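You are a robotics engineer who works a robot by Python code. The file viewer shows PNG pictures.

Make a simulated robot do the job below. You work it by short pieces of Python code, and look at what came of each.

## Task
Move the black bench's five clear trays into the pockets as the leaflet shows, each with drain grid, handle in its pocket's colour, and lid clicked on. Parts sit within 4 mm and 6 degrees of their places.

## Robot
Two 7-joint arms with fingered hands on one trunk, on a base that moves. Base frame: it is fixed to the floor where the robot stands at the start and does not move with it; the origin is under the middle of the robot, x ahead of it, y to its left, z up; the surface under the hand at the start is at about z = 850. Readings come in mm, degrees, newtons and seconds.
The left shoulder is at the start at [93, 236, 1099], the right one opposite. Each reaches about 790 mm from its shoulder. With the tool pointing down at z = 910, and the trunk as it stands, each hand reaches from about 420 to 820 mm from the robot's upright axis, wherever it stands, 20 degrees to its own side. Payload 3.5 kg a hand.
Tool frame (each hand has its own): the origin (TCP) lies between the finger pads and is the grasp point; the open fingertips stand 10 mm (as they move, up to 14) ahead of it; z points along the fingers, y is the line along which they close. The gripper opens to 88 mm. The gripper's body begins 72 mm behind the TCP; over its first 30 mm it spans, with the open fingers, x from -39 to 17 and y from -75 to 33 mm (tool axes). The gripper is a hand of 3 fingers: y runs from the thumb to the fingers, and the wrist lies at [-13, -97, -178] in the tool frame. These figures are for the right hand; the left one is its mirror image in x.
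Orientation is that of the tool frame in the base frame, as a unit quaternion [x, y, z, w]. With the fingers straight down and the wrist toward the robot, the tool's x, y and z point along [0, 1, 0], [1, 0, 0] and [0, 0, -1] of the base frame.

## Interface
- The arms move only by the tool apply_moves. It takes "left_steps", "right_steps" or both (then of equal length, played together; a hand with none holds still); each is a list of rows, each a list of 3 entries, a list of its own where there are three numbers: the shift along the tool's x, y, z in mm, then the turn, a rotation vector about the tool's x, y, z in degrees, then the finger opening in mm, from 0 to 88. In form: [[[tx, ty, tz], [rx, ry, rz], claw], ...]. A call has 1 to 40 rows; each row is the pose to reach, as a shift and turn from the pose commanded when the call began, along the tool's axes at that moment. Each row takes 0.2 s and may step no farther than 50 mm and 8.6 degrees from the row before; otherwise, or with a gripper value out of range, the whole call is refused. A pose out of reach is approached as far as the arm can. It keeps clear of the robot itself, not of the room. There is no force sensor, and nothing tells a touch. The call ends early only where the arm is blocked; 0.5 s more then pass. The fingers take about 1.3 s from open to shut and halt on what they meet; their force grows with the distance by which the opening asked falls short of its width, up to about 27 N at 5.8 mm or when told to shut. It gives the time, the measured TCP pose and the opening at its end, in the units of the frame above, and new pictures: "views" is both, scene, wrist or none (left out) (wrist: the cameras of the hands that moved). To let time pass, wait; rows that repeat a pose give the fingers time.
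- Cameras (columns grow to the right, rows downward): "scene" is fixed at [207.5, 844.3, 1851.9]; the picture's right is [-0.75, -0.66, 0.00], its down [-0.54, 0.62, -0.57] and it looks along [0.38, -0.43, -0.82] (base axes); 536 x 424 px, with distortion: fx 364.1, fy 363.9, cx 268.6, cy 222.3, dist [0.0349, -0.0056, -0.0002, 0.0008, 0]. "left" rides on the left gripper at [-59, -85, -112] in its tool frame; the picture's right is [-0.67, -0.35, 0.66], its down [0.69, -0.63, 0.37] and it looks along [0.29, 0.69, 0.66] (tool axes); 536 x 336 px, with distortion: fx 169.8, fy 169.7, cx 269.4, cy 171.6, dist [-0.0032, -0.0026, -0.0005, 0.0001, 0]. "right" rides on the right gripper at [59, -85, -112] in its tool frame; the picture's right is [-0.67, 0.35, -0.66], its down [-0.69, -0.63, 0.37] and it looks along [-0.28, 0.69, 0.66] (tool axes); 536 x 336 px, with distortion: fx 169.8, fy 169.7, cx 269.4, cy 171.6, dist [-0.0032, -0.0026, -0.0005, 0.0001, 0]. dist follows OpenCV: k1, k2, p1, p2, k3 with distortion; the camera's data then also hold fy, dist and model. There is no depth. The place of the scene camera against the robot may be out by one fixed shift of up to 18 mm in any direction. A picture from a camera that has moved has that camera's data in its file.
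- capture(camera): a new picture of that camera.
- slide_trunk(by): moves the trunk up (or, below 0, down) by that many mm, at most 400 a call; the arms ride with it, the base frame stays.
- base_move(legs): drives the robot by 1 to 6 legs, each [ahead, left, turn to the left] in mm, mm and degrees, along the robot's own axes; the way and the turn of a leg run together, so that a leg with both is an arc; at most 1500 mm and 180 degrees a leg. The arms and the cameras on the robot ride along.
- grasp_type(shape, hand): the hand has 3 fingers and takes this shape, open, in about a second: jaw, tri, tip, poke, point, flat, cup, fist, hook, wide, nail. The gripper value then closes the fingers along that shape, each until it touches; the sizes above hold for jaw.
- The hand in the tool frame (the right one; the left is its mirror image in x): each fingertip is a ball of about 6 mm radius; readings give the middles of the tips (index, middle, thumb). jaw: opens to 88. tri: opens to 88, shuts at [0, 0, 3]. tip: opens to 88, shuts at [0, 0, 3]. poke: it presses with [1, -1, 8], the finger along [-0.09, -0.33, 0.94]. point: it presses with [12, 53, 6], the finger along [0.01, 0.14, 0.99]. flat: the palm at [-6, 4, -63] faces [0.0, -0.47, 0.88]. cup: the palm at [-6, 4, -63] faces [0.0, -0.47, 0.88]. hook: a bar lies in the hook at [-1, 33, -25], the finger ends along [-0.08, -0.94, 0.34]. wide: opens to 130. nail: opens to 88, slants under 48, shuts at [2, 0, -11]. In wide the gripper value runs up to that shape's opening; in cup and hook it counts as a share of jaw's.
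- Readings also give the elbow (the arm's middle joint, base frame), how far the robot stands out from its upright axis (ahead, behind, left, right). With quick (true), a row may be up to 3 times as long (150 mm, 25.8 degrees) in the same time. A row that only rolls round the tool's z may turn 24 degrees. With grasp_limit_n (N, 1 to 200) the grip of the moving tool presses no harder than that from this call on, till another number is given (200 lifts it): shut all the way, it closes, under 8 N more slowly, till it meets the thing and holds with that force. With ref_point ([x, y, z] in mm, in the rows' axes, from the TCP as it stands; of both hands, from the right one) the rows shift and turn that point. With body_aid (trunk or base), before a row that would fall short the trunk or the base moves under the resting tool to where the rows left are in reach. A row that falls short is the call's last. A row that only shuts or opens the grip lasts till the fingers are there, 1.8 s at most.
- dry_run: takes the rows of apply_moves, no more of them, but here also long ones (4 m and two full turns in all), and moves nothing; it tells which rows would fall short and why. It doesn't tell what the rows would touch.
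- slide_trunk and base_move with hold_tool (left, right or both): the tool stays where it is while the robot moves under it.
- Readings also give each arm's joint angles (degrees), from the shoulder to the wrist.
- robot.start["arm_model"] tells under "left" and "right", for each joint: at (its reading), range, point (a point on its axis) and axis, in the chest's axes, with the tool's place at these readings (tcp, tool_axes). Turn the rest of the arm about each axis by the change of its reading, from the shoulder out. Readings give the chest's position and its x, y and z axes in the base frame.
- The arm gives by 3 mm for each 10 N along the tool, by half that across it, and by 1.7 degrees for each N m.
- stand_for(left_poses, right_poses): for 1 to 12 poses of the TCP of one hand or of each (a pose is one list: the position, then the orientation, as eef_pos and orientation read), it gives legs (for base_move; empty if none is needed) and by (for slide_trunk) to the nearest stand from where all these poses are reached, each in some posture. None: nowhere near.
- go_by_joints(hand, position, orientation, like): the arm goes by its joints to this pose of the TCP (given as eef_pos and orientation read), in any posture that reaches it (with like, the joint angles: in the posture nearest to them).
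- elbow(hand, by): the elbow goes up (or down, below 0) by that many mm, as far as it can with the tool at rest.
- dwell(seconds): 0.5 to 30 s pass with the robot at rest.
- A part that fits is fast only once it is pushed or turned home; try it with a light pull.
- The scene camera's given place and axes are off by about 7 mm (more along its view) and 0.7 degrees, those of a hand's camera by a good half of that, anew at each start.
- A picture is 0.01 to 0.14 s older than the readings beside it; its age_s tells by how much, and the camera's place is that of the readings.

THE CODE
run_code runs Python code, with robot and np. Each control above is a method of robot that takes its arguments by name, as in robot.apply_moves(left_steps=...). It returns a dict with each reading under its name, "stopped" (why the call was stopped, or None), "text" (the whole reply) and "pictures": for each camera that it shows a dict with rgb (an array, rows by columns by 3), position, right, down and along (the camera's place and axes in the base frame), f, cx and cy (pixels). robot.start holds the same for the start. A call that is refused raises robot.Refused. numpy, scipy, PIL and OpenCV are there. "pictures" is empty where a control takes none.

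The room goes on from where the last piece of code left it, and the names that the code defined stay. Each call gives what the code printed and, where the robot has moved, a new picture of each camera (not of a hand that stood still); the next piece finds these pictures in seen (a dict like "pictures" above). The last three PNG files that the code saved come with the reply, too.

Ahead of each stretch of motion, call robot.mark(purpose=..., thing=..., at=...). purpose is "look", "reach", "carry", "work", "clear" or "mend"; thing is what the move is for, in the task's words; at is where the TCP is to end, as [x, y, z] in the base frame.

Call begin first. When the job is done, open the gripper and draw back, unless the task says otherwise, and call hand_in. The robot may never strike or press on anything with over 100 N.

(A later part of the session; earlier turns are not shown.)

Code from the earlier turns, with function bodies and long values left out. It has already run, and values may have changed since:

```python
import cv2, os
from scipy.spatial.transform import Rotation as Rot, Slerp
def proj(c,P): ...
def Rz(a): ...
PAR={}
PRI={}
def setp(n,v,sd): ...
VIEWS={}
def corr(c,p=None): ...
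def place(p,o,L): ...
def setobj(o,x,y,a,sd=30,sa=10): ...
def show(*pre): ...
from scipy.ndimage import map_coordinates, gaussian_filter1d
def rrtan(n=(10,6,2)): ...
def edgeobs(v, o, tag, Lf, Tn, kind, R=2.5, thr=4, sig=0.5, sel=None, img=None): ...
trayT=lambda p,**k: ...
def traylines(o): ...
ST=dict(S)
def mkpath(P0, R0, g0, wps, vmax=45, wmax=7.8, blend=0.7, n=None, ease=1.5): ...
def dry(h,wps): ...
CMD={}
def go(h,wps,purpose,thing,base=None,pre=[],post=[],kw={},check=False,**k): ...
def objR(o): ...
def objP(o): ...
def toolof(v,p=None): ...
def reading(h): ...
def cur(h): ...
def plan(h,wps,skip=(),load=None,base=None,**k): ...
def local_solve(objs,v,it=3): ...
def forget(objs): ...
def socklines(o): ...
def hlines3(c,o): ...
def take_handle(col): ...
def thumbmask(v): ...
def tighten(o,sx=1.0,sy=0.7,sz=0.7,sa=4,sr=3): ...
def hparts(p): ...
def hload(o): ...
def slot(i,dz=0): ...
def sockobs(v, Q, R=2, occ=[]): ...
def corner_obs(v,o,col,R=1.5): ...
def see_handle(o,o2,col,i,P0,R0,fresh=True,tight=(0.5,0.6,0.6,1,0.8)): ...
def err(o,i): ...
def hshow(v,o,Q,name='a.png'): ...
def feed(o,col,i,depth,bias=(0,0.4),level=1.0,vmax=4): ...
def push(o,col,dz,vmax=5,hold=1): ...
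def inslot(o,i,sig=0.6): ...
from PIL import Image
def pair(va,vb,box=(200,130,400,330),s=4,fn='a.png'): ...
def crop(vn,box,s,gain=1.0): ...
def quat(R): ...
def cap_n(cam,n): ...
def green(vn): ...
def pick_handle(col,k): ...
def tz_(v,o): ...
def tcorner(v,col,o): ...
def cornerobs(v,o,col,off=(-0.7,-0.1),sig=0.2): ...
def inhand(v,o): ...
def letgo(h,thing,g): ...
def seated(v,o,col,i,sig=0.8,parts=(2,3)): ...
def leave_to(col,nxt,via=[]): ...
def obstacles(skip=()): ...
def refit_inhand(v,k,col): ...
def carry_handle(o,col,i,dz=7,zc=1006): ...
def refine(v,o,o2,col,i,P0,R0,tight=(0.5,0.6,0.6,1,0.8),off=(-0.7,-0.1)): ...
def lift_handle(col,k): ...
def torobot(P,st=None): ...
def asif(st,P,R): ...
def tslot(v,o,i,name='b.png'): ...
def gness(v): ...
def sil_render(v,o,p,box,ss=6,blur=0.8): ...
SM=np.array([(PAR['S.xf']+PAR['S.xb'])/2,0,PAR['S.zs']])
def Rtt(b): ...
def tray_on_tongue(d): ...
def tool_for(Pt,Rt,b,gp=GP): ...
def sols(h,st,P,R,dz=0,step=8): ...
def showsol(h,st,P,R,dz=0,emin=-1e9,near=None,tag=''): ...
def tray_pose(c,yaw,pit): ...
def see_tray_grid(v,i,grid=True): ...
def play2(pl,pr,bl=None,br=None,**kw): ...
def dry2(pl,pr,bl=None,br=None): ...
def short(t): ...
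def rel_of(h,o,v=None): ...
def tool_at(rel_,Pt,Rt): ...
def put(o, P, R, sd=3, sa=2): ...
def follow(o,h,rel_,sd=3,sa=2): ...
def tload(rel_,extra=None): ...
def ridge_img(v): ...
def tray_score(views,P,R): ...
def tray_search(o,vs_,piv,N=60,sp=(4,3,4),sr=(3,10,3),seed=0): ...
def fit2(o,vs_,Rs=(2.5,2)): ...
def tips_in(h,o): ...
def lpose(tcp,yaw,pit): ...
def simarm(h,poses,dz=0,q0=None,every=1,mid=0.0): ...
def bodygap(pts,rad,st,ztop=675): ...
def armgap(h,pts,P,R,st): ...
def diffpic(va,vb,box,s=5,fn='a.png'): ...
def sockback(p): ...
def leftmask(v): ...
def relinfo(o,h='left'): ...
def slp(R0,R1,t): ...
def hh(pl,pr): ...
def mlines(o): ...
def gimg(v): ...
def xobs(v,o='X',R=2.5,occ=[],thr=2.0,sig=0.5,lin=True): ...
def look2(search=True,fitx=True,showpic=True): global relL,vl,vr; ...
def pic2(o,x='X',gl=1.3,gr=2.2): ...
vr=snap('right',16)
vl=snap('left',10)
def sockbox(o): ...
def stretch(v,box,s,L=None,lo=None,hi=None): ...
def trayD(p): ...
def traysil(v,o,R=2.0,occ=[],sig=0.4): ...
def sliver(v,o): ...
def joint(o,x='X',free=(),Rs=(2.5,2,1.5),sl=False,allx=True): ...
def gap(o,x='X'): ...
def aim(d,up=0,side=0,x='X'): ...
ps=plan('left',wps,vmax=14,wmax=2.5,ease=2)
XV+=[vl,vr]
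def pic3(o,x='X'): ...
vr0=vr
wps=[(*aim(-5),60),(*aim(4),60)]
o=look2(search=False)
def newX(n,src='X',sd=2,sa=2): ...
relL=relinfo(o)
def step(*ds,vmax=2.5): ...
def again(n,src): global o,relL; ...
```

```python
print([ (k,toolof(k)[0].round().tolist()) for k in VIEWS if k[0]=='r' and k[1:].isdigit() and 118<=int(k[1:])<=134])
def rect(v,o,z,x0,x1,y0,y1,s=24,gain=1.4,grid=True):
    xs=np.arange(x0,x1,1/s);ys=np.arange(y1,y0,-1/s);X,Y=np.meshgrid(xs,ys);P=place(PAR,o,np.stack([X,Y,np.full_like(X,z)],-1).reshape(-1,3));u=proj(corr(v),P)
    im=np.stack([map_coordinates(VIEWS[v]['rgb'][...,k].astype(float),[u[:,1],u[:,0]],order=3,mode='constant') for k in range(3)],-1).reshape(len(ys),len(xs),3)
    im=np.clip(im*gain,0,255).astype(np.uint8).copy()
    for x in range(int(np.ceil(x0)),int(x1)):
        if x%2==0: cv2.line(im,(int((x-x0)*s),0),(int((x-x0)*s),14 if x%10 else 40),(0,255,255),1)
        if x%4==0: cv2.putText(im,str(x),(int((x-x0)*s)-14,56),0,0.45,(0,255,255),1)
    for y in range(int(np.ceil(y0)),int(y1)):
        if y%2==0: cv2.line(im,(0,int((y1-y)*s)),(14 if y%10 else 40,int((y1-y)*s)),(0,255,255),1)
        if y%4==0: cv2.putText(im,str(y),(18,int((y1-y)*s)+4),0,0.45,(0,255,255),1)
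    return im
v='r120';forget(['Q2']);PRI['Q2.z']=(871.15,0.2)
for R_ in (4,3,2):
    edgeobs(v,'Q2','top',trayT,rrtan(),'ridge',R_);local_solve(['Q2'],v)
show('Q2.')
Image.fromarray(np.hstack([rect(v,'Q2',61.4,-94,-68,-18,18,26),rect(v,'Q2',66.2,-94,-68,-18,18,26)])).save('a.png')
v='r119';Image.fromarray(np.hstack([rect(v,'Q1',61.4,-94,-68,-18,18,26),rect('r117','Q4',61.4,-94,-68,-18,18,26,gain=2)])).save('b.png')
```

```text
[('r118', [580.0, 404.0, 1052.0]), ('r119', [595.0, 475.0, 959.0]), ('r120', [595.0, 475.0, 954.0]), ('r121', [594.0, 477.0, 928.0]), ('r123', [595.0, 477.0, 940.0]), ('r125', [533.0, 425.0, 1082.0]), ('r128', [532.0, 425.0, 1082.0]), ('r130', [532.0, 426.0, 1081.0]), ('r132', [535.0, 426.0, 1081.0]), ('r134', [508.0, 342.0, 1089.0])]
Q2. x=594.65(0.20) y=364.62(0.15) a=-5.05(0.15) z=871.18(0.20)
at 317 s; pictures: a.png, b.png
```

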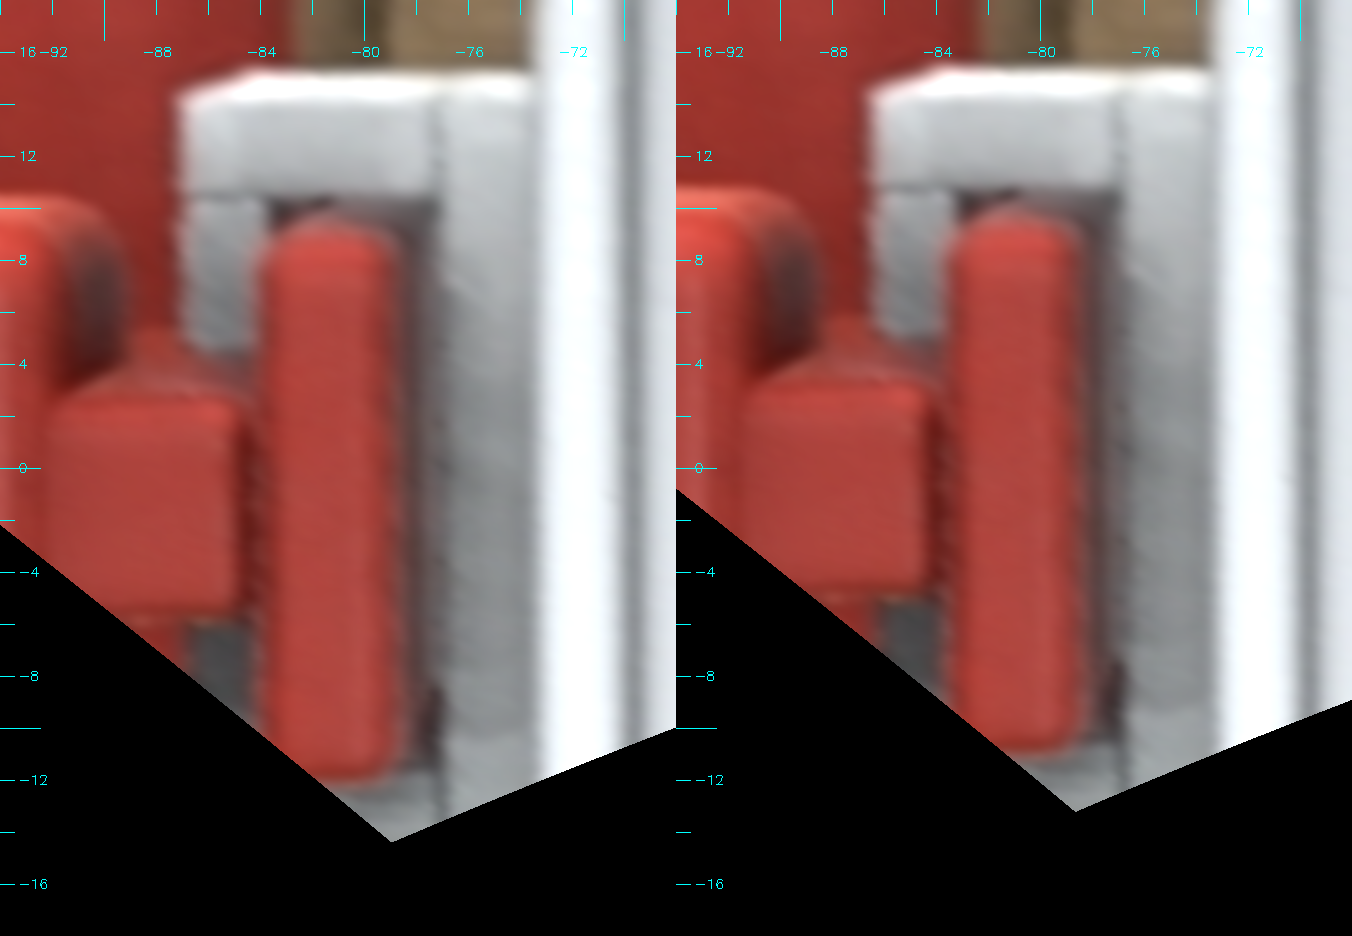

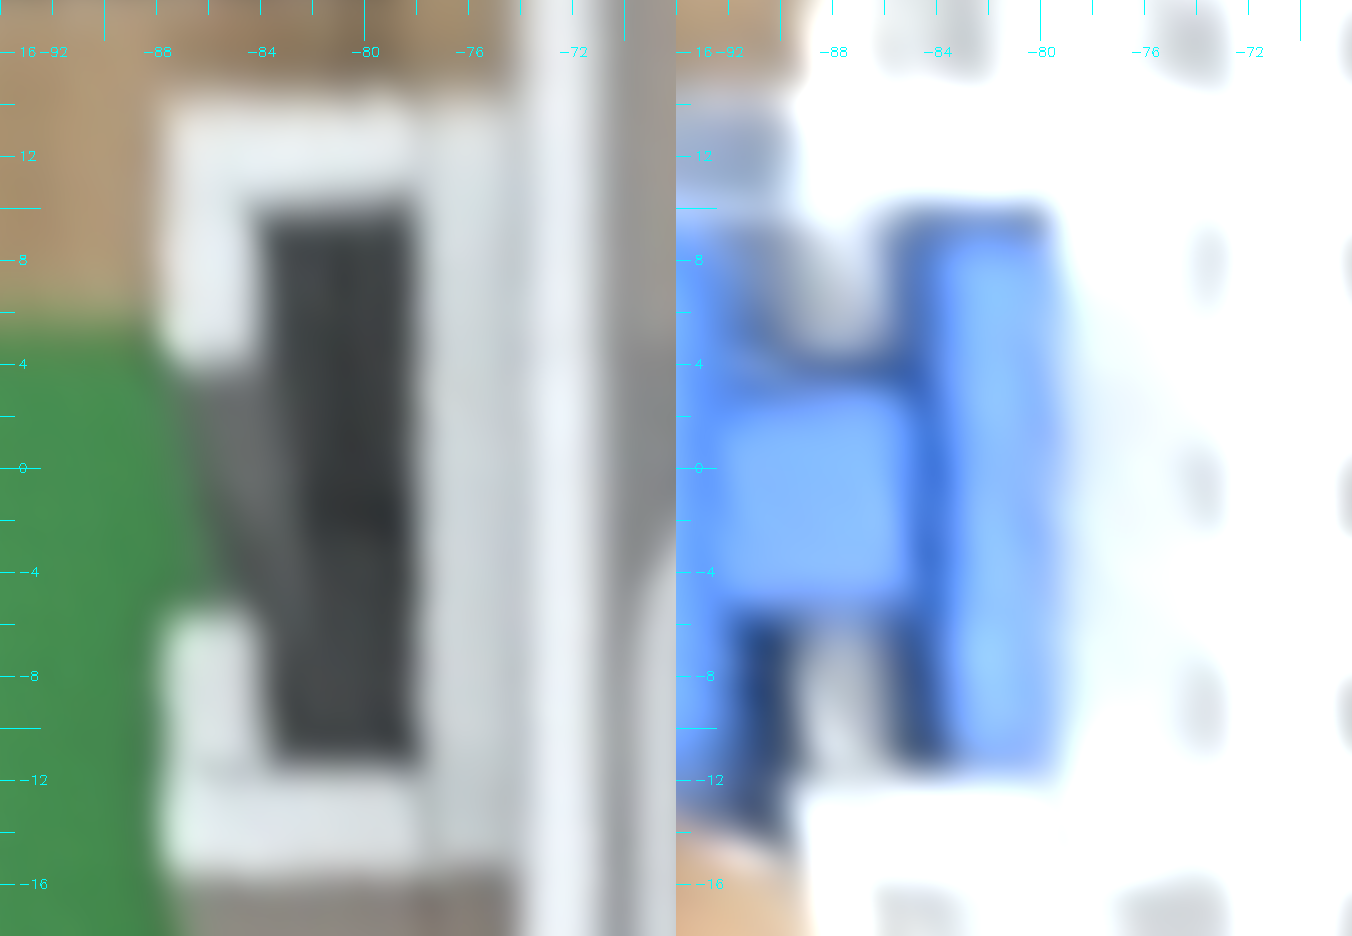

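```python
import inspect
print({k:round(float(v),2) for k,v in PAR.items() if k.split('.')[0] in ('S','Z','K','Hd','HH','Hn','hd','D','N')})
print(sorted(set(k.split('.')[0] for k in PAR if not k[0] in 'lrs')))
Image.fromarray(np.vstack([VIEWS[vl]['rgb'],VIEWS[vr]['rgb']])).resize((1072,1344),Image.BICUBIC).save('a.png')
```

```text
{'K.pitch': 110.06, 'K.pw': 82.51, 'K.pl': 143.05, 'K.t': 16.41, 'K.h': 25.42, 'K.lb': -89.5, 'K.lf': -134.98, 'K.lw': 97.81, 'K.bk': 82.98, 'K.hw': 289.05, 'K.fr': -139.69, 'K.fw': 82.0, 'D.l': 150.02, 'D.w': 90.59, 'D.r': 13.73, 'D.h': 5.86, 'S.xo': -87.78, 'S.wo': 30.37, 'S.zs': 61.37, 'S.xf': -84.55, 'S.xb': -78.17, 'S.wi': 21.98, 'S.wn': 9.87, 'S.xw': -73.5, 'N.tt': 4.16, 'N.tw': 19.48, 'N.th': 26.0, 'N.nw': 8.14, 'N.nz': 0.49, 'N.x0': 9.93, 'N.x1': 49.16, 'N.bw': 22.19, 'N.zt': 1.14, 'N.ah': 15.96, 'N.lt': 18.52, 'N.lh': 59.35, 'N.lean': 8.64, 'N.r': 3.06, 'N.ph': 28.0, 'N.pt': 8.0, 'N.lw': 24.67, 'N.r2': 4.1, 'Z.a': 1.92, 'Z.b': 1.4, 'Z.c': 1.6}
['D', 'F0', 'F1', 'F2', 'F3', 'F4', 'F5', 'G', 'G1', 'G2', 'G3', 'G4', 'G5', 'Hblue', 'Hgreen', 'Hpurple', 'Hred', 'Hyellow', 'J2', 'J3', 'J4', 'J5', 'K', 'L1', 'L2', 'L3', 'L4', 'L5', 'N', 'P5', 'Q1', 'Q1h', 'Q2', 'Q3', 'Q3h', 'Q4', 'Q4h', 'Q4s', 'Q5', 'S', 'T', 'T1', 'T2', 'T3', 'T4', 'T5', 'T5b', 'X', 'X2', 'X3', 'Z', 'fa', 'fb', 'g1', 'g1b', 'g2', 'g2b', 'g3', 'g3b', 'g4', 'g4b', 'g5', 'g5b', 'h1', 'h2', 'h2b', 'h3', 'h4', 'h5', 'kb', 'kb2', 'kb3', 'kb4', 'kg', 'kg2', 'kg3', 'kg4', 'kg5', 'kp', 'kp1', 'kp2', 'kp3', 'kr', 'kr2', 'kr3', 'ky', 'ky2', 'ky3', 'm1', 'm2', 'm3', 'm4', 'm5', 'm6', 'm7', 'm8', 'm9', 'tz']
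at 317 s; pictures: a.png
```

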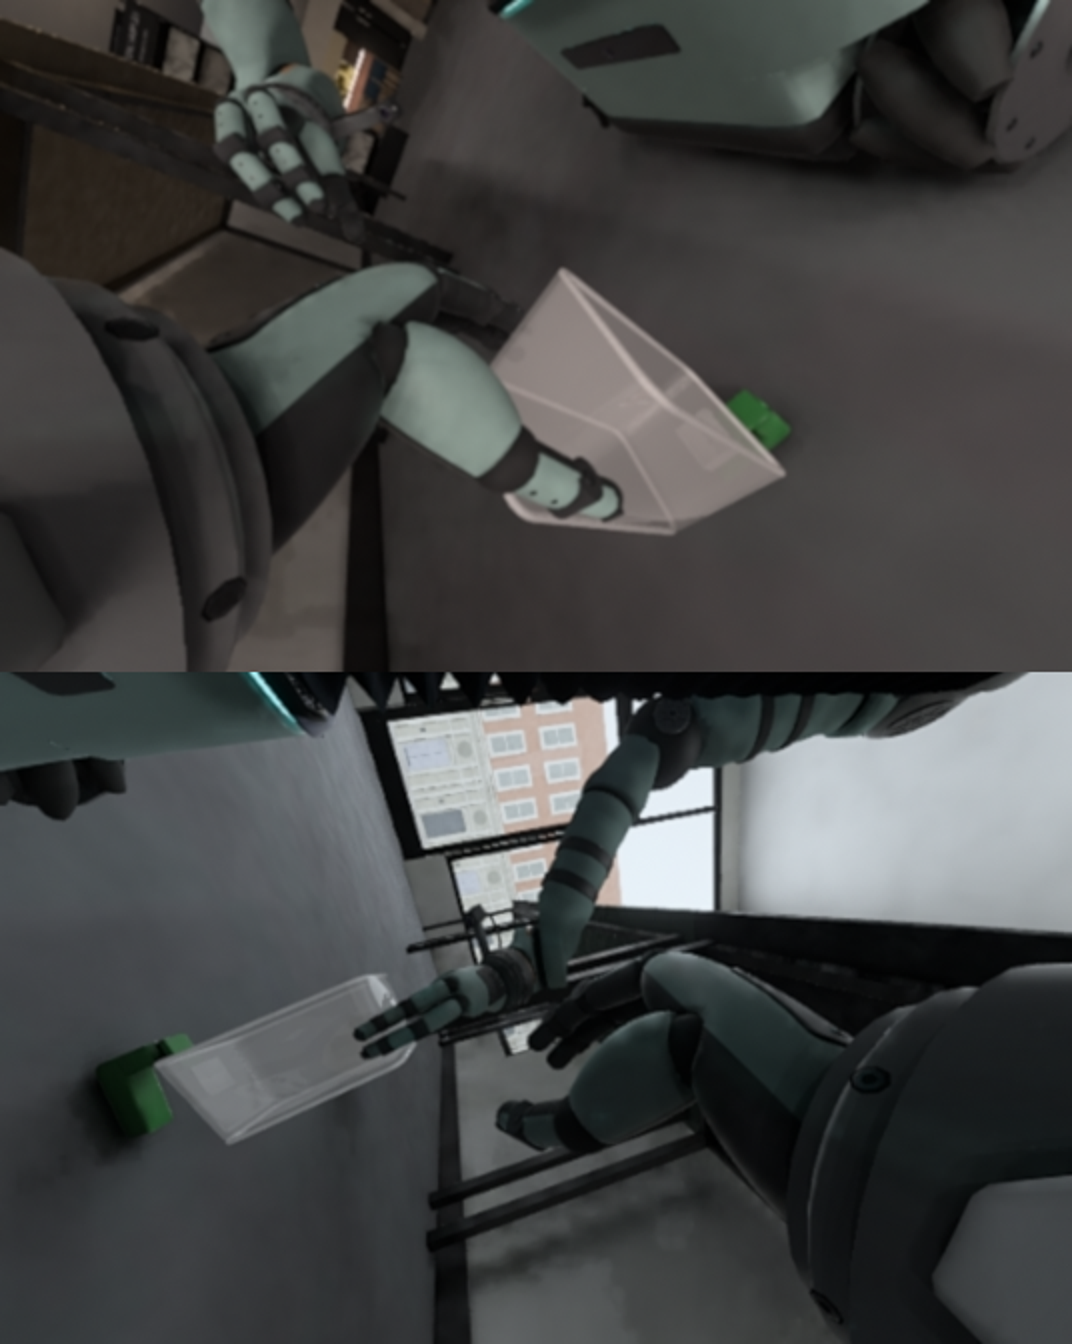

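```python
def flatX(n,src='X',back=0,sd=3,sa=3):
    d=Rz(PAR[src+'.a'])@np.array([-back,0,0.])
    setobj(n,PAR[src+'.x']+d[0],PAR[src+'.y']+d[1],PAR[src+'.a'],sd,sa)
    for k in ('z','rx','ry'): setp(n+'.'+k,PAR['X.'+k],0.02)
flatX('X3','X',5)
joint(o,'X3',allx=False)
print('handle moved',(objR('X').T@(place(PAR,'X3',[0,0,-26])-place(PAR,'X',[0,0,-26]))).round(2))
pic3(o,'X3')
```

```text
m9. x=416.15(0.51) y=478.36(0.54) a=-16.15(0.33) z=144.87(0.30) rx=0.80(0.46) ry=-99.71(0.13)
X3. x=346.24(0.66) y=497.99(0.65) a=-14.55(0.47) z=50.73(0.02) rx=-0.20(0.02) ry=-99.34(0.02)
l148. t0=1.26(0.47) r0=0.04(0.13) t1=0.48(0.52) r1=-0.12(0.12) t2=1.59(0.46) r2=-0.11(0.13)
r149. t0=0.12(0.53) r0=-0.05(0.12) t1=0.16(0.54) r1=0.08(0.09) t2=0.29(0.50) r2=0.06(0.11)
[24 10 23] {'topl148': (38, 0.17), 'botl148': (28, 0.1), 'tsilr149': (57, 0.23), 'sill148': (13, 0.62), 'silr149': (69, 0.62)}
tongue foot rel. slot mouth (tray axes) [ 0.65 -0.2   0.09] turn [1.  0.4 0.4]
handle moved [1.1  1.03 6.7 ]
at 317 s; pictures: a.png
```

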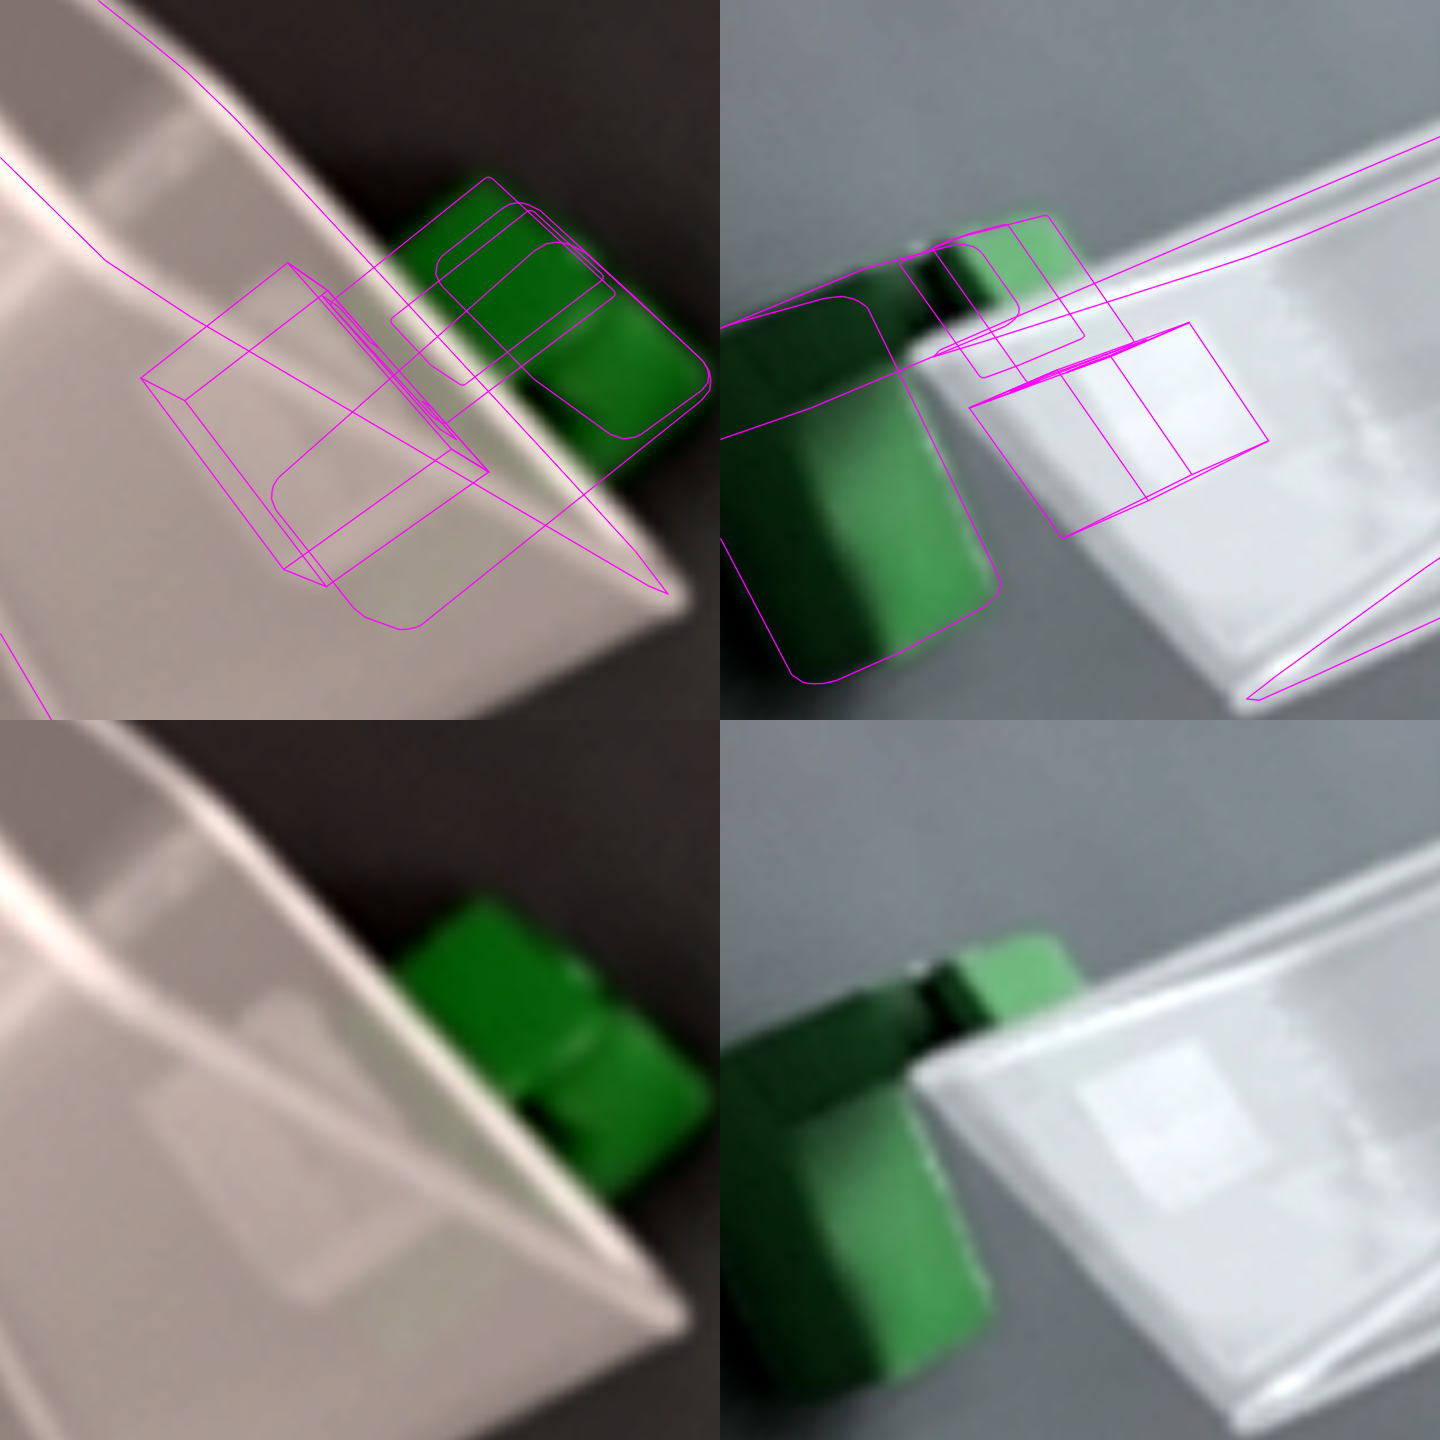

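```python
relL=relinfo(o)
SC=np.array([-80.7,-0.6,PAR['S.zs']])   # measured slot centre
def Rxd(a): return Rot.from_rotvec([np.radians(a),0,0]).as_matrix()
def corner_pose(psi,dep,gapy,up=0,x='X3',s=None):
    # handle turned by psi about tray x; leading corner 'dep' deep, 'gapy' from the slot's end wall; up: tongue higher than the slot's middle
    s=-np.sign(psi) if s is None else s
    Rt=objR(x)@Rxd(psi).T
    cw=place(PAR,x,[0,s*10.25,-26]);ct=SC+np.array([up,s*(11-gapy),-dep])
    return tool_at(relL,cw-Rt@ct,Rt)
P0,R0=cur('left');print(P0.round(1),np.round(ST['left_joints']) if 'left_joints' in ST else [k for k in ST if 'left' in k])
for psi in (11,-11):
    A=corner_pose(psi/2,-2.5,2.2);B=corner_pose(psi,-1.0,3.75);C=corner_pose(psi,2.6,3.75)
    print(psi,(A[0]-P0).round(1),(B[0]-P0).round(1),(C[0]-P0).round(1))
    ps=mkpath(P0,R0,60,[(A[0],A[1],60),(B[0],B[1],60),(C[0],C[1],60)],vmax=4,wmax=2.5,ease=1,blend=0.2);print(len(ps),dry('left',ps))
```

```text
rel [27.8 -2.9 55.4] [0.3 8.7 3.3] slot [-35.3  -8.1 135.2]
[379.6 488.  194. ] ['left_eef_pos', 'left_orientation', 'left_finger_gap', 'left_shape', 'left_fingertips', 'left_joint angles', 'left_elbow', 'trunk travel left (down, up)', "left joints allow a turn about the tool's z of"]
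11 [ 3.2 -3.8  0.4] [ 0.7 -8.   0.2] [-2.5 -6.5 -0.3]
6 every row is in reach
-11 [5.5 5.5 0.4] [ 5.3 10.4  0.2] [ 1.8 10.6 -0.4]
7 every row is in reach
at 317 s; pictures: scene
```

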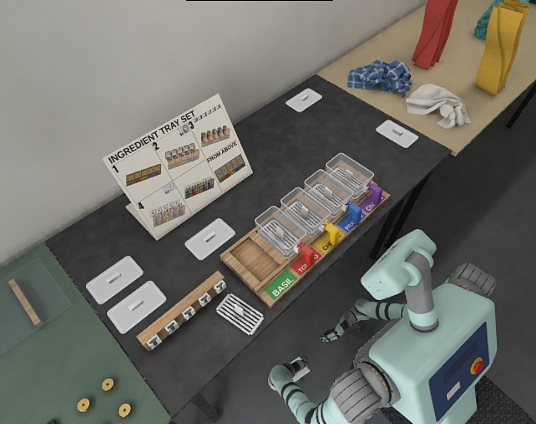

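```python
PSI=11
A=corner_pose(PSI/2,-2.5,2.2);B=corner_pose(PSI,-1.5,3.75)
vr0=vr
go('left',[(A[0],A[1],60),(B[0],B[1],60)],'mend','green handle',vmax=4,wmax=2.5,ease=1,blend=0.2)
def corner_gap(o,x,s=-1):
    Rt=objR(o);c=Rt.T@(place(PAR,x,[0,s*10.25,-26])-objP(o));c2=Rt.T@(place(PAR,x,[0,-s*10.25,-26])-objP(o))
    print('leading corner: up %.2f gapy %.2f depth %.2f | trailing: up %.2f gapy %.2f depth %.2f'%(c[0]-SC[0],11-s*(c[1]-SC[1]),SC[2]-c[2],c2[0]-SC[0],11+s*(c2[1]-SC[1]),SC[2]-c2[2]));return c
def again2(n,src,search=False):
    global o,relL
    o=look2(search=search);flatX(n,src,0,2,2);joint(o,n,allx=False);relL=relinfo(o);print('handle moved',(objR(src).T@(place(PAR,n,[0,0,-26])-place(PAR,src,[0,0,-26]))).round(2))
    corner_gap(o,n);pic3(o,n);diffpic(vr0,vr,(40,165,150,250),8,'b.png')
again2('X4','X3')
```

```text
left pos [382.2 479.9 194.8] yaw -115.5 z-axis [ 0.152 -0.116 -0.982] gap 76.5 q [31, 17, -10, 54, 86, -69, -111] stopped None t 318.4
left [[54.3, -48.4, 32.6], [51.3, -43.8, 19.5], [49.5, 44.8, 29.7]]
rel [27.  -3.3 54.5] [0.1 8.2 3.3] slot [-36.9  -8.3 133.7]
m10. x=415.15(0.69) y=465.09(0.67) a=-26.45(0.35) z=146.19(0.74) rx=1.79(0.47) ry=-98.98(0.16)
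m10. x=414.52(0.50) y=464.45(0.53) a=-26.87(0.31) z=144.89(0.28) rx=1.99(0.45) ry=-98.92(0.13)
X4. x=345.14(0.62) y=497.70(0.65) a=-13.50(0.46) z=50.73(0.02) rx=-0.20(0.02) ry=-99.34(0.02)
l150. t0=0.27(0.48) r0=-0.09(0.12) t1=0.23(0.52) r1=-0.12(0.11) t2=0.61(0.47) r2=-0.08(0.12)
r151. t0=0.15(0.55) r0=-0.04(0.11) t1=0.50(0.53) r1=0.02(0.09) t2=0.59(0.51) r2=0.02(0.11)
[24  9 32] {'topl150': (34, 0.2), 'botl150': (28, 0.19), 'tsilr151': (65, 0.15), 'sill150': (19, 0.14), 'silr151': (51, 0.59)}
tongue foot rel. slot mouth (tray axes) [0.47 3.61 3.83] turn [11.9 -0.3 -0.7]
rel [27.1 -3.1 55. ] [0.2 8.2 3.4] slot [-36.8  -8.3 134.2]
handle moved [ 0.16 -0.09  0.98]
leading corner: up -0.30 gapy 5.18 depth -1.71 | trailing: up -0.08 gapy -3.24 depth -5.95
at 318 s; pictures: scene, left, a.png, b.png
```

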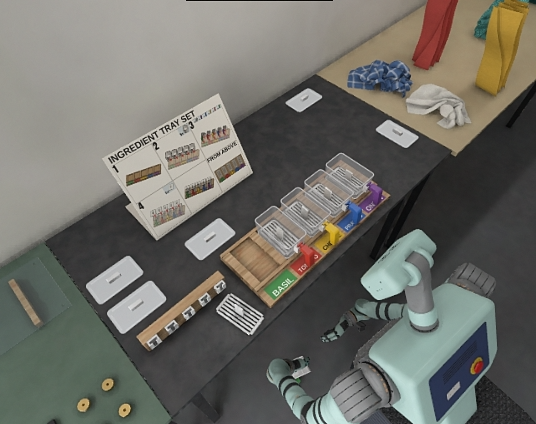

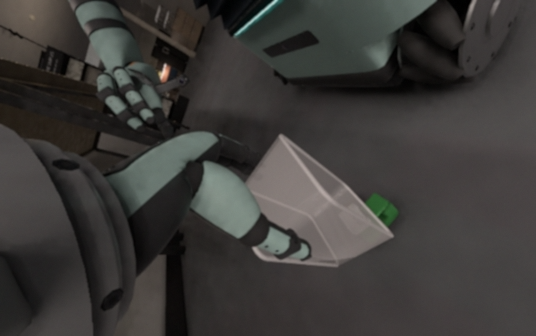

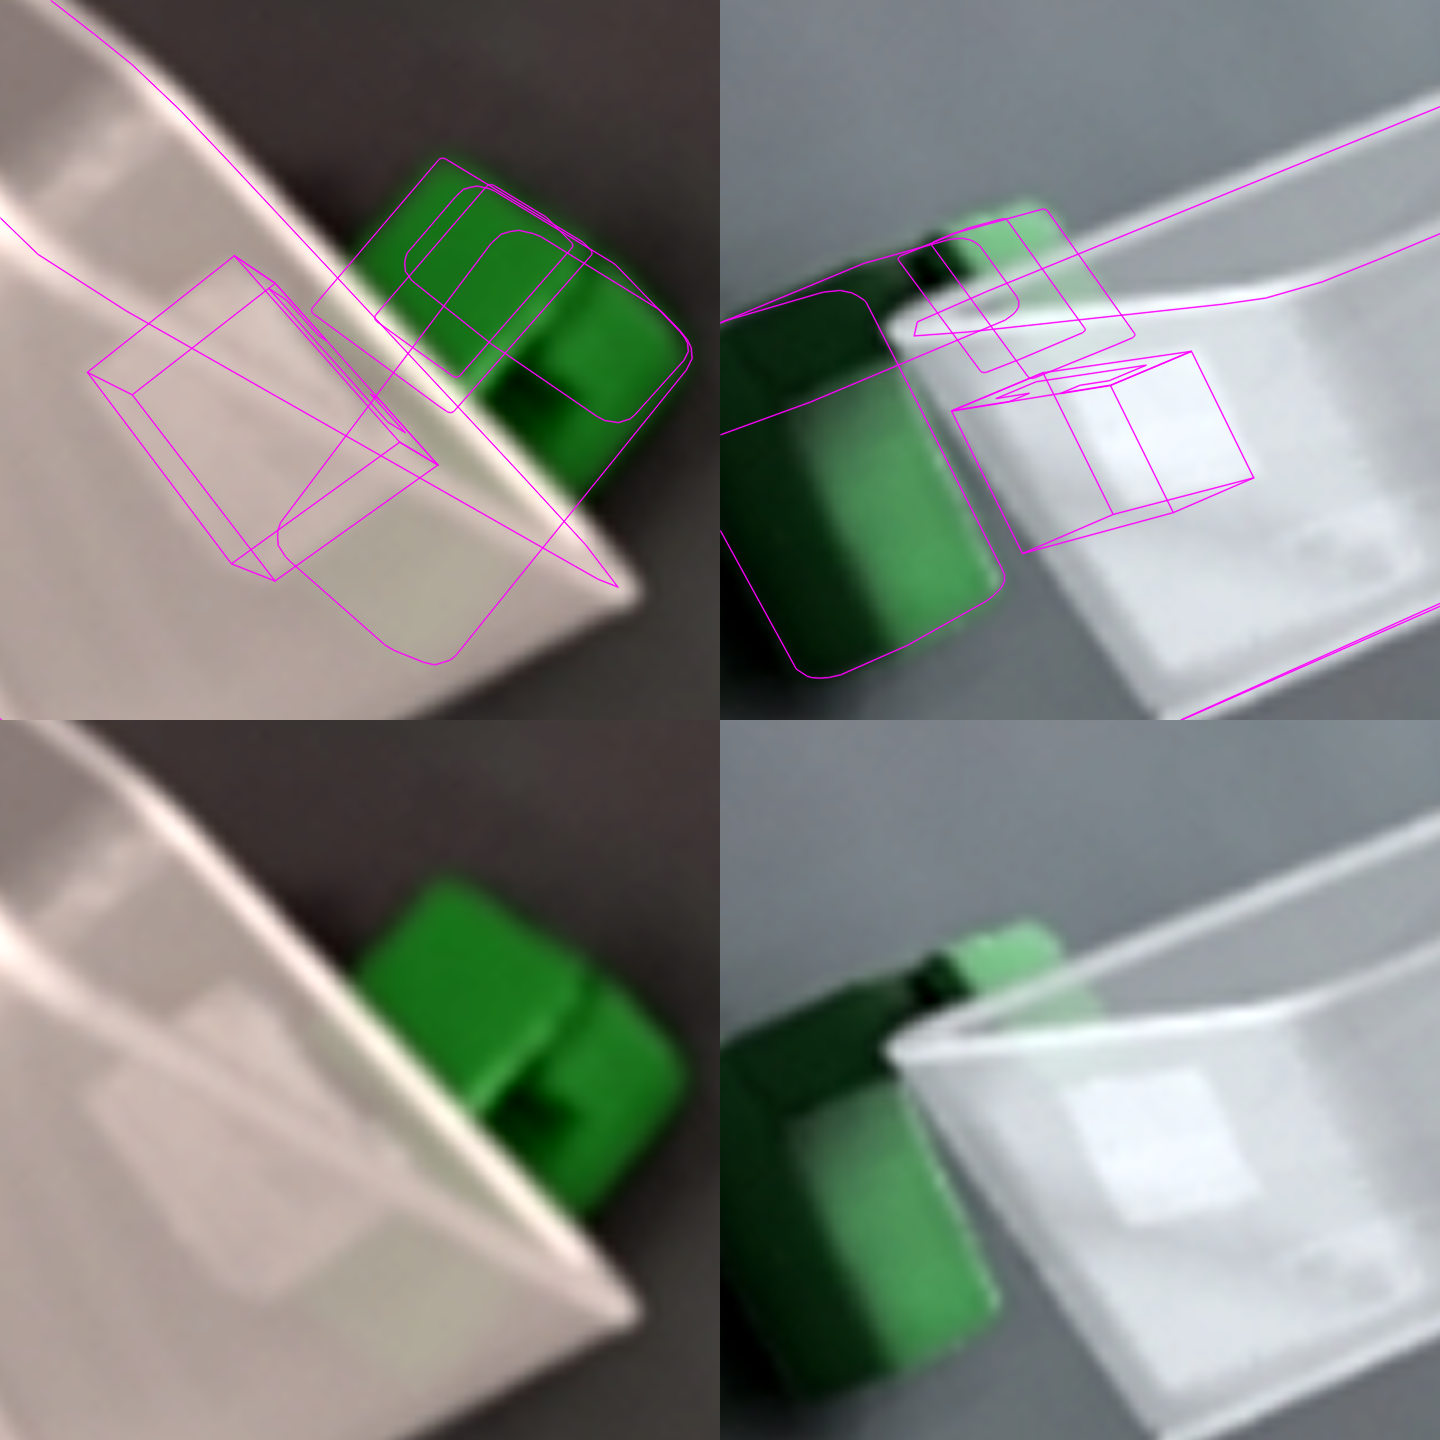

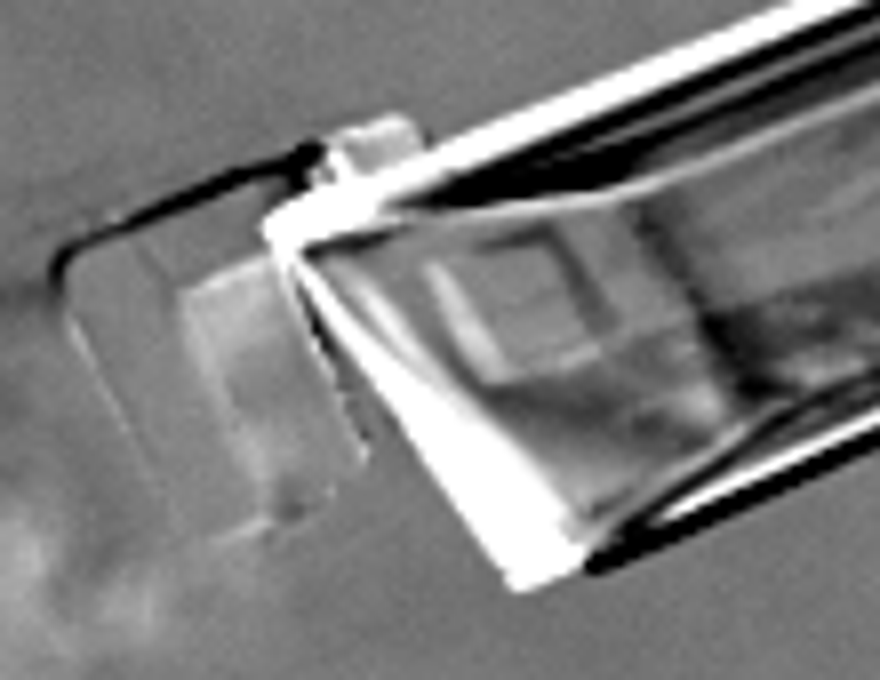

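```python
vr0=vr
step((-0.2,0,4.2),vmax=2.0)
again2('X5','X4')
```

```text
left pos [378.7 480.9 194. ] yaw -115.4 z-axis [ 0.152 -0.114 -0.982] gap 76.5 q [31, 17, -10, 54, 86, -69, -111] stopped None t 319.3
moved [0.4 0.5 2.5]
left [[54.3, -48.4, 32.7], [51.4, -43.8, 19.6], [49.5, 44.8, 29.8]]
rel [27.1 -3.3 54.6] [0.1 8.1 3.4] slot [-37.   -8.4 133.7]
m11. x=411.44(0.70) y=466.35(0.67) a=-26.48(0.35) z=146.18(0.75) rx=1.80(0.47) ry=-98.76(0.16)
m11. x=411.26(0.50) y=466.01(0.53) a=-26.72(0.31) z=144.32(0.29) rx=1.99(0.45) ry=-98.72(0.13)
X5. x=344.29(0.63) y=499.23(0.65) a=-16.26(0.48) z=50.73(0.02) rx=-0.20(0.02) ry=-99.34(0.02)
l152. t0=0.90(0.48) r0=0.03(0.12) t1=0.51(0.52) r1=-0.12(0.12) t2=1.07(0.46) r2=-0.05(0.12)
r153. t0=0.35(0.55) r0=0.03(0.11) t1=0.41(0.53) r1=0.01(0.09) t2=0.29(0.51) r2=-0.02(0.11)
[24  9 28] {'topl152': (34, 0.2), 'botl152': (28, 0.1), 'tsilr153': (61, 0.09), 'sill152': (15, 0.16), 'silr153': (62, 0.63)}
tongue foot rel. slot mouth (tray axes) [0.44 3.54 1.06] turn [ 9.1 -0.5 -0.2]
rel [27.1 -3.1 55.2] [0.2 8.1 3.4] slot [-36.9  -8.3 134.3]
handle moved [0.2  0.05 1.2 ]
leading corner: up -0.24 gapy 5.02 depth 0.56 | trailing: up -0.19 gapy -3.26 depth -2.67
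at 319 s; pictures: scene, left, a.png, b.png
```

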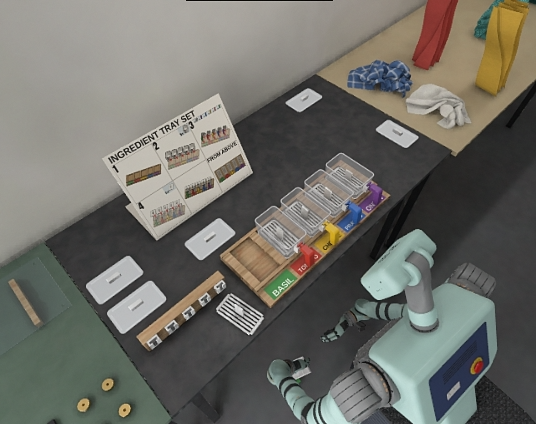

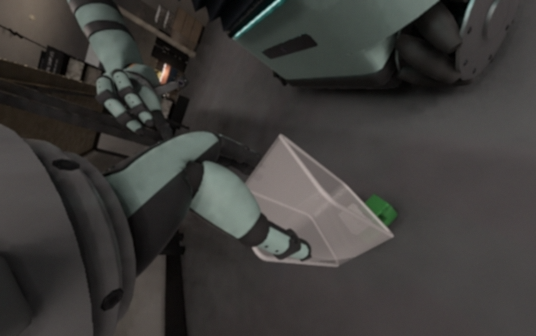

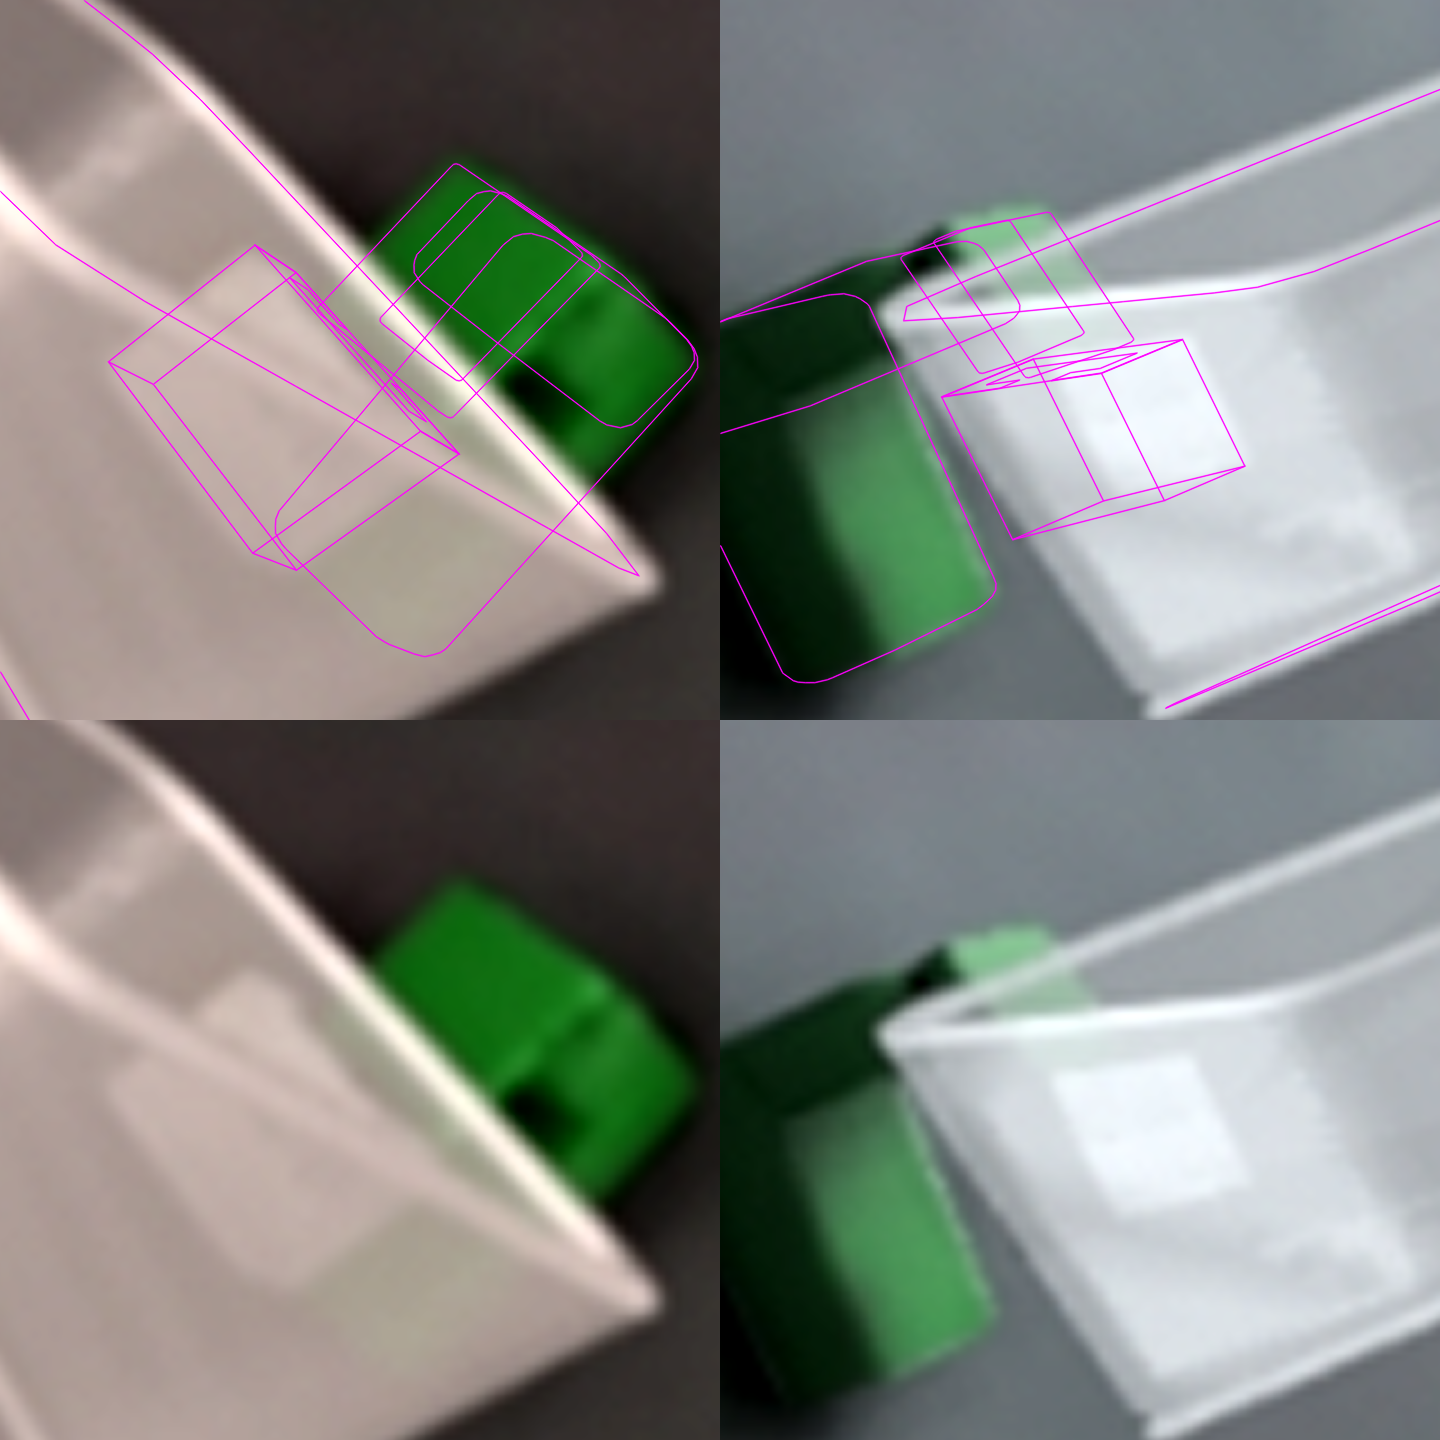

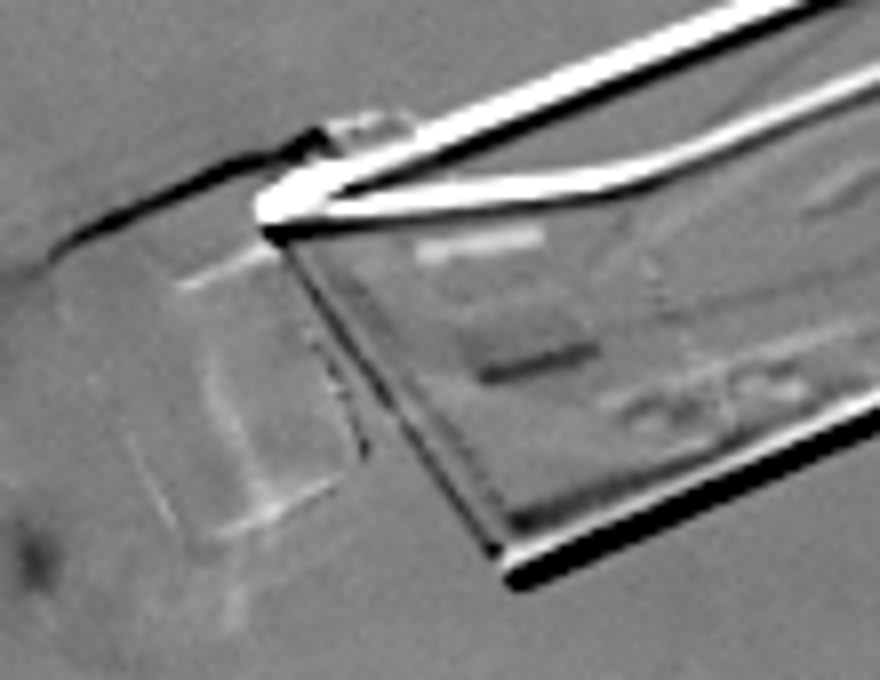

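```python
print(cur('left')[0],reading('left')[0],CMD['left'][0]);print(corr(vl)['position'] if 'position' in corr(vl) else corr(vl).keys(),corr(vr).get('position'))
```

```text
[377.45123649 480.84443299 193.62742458] [378.7 480.9 194. ] [377.02212979 481.12665481 193.09930453]
[348.47609057 594.30541326 288.84051824] [266.19694174 203.11198869 278.48147061]
at 319 s; pictures: none, as the robot has not moved
```

```python
def cstep(seq,piv,vmax=2.0,wmax=2.0):
    # seq: (dx,dy,dz,dpsi) in the tray's present axes; turns about tray point piv
    P0,R0=cur('left');Rt=R0@relL[1];Pt=P0+R0@relL[0];c=Pt+Rt@piv;w=[]
    for dx,dy,dz,dp in seq:
        R=Rt@Rxd(dp).T;p=c+Rt@np.array([dx,dy,dz])-R@piv;w.append((*tool_at(relL,p,R),60))
    go('left',w,'mend','green handle',vmax=vmax,wmax=wmax,ease=1,blend=0.2)
vr0=vr;piv=corner_gap(o,'X5')
cstep([(-0.4,0,-0.8,1.0),(-1.15,0,-0.6,2.0),(-1.15,0,1.7,2.0)],piv)
again2('X6','X5')
```

```text
leading corner: up -0.24 gapy 5.02 depth 0.56 | trailing: up -0.19 gapy -3.26 depth -2.67
left pos [376.  481.2 192.2] yaw -117.7 z-axis [ 0.145 -0.111 -0.983] gap 76.5 q [32, 17, -11, 53, 85, -70, -112] stopped None t 320.4
left [[54.5, -48.4, 32.7], [51.6, -43.8, 19.6], [49.0, 45.2, 28.4]]
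rel [27.2 -3.3 54.7] [0.3 8.1 3.4] slot [-36.9  -8.7 133.8]
m12. x=409.05(0.67) y=464.93(0.68) a=-29.63(0.34) z=143.84(0.74) rx=2.92(0.46) ry=-98.47(0.16)
m12. x=409.02(0.49) y=464.91(0.54) a=-29.61(0.30) z=142.03(0.31) rx=2.94(0.44) ry=-98.37(0.13)
X6. x=344.27(0.61) y=499.54(0.66) a=-17.14(0.52) z=50.73(0.02) rx=-0.20(0.02) ry=-99.34(0.02)
l154. t0=1.11(0.48) r0=0.06(0.12) t1=0.41(0.51) r1=-0.15(0.12) t2=0.60(0.47) r2=0.03(0.13)
r155. t0=0.39(0.56) r0=0.06(0.11) t1=0.28(0.53) r1=-0.03(0.09) t2=0.17(0.51) r2=-0.02(0.11)
[23  7 27] {'topl154': (37, 0.16), 'botl154': (28, 0.07), 'tsilr155': (57, 0.09), 'sill154': (13, 0.23), 'silr155': (51, 0.44)}
tongue foot rel. slot mouth (tray axes) [ 2.15  2.68 -0.93] turn [10.5 -0.8  0.2]
rel [27.2 -3.2 55.3] [0.3 8.1 3.4] slot [-36.8  -8.5 134.4]
handle moved [ 0.02 -0.1   0.11]
leading corner: up 1.53 gapy 4.20 depth 2.80 | trailing: up 1.45 gapy -2.36 depth -0.94
at 320 s; pictures: scene, a.png, b.png
```

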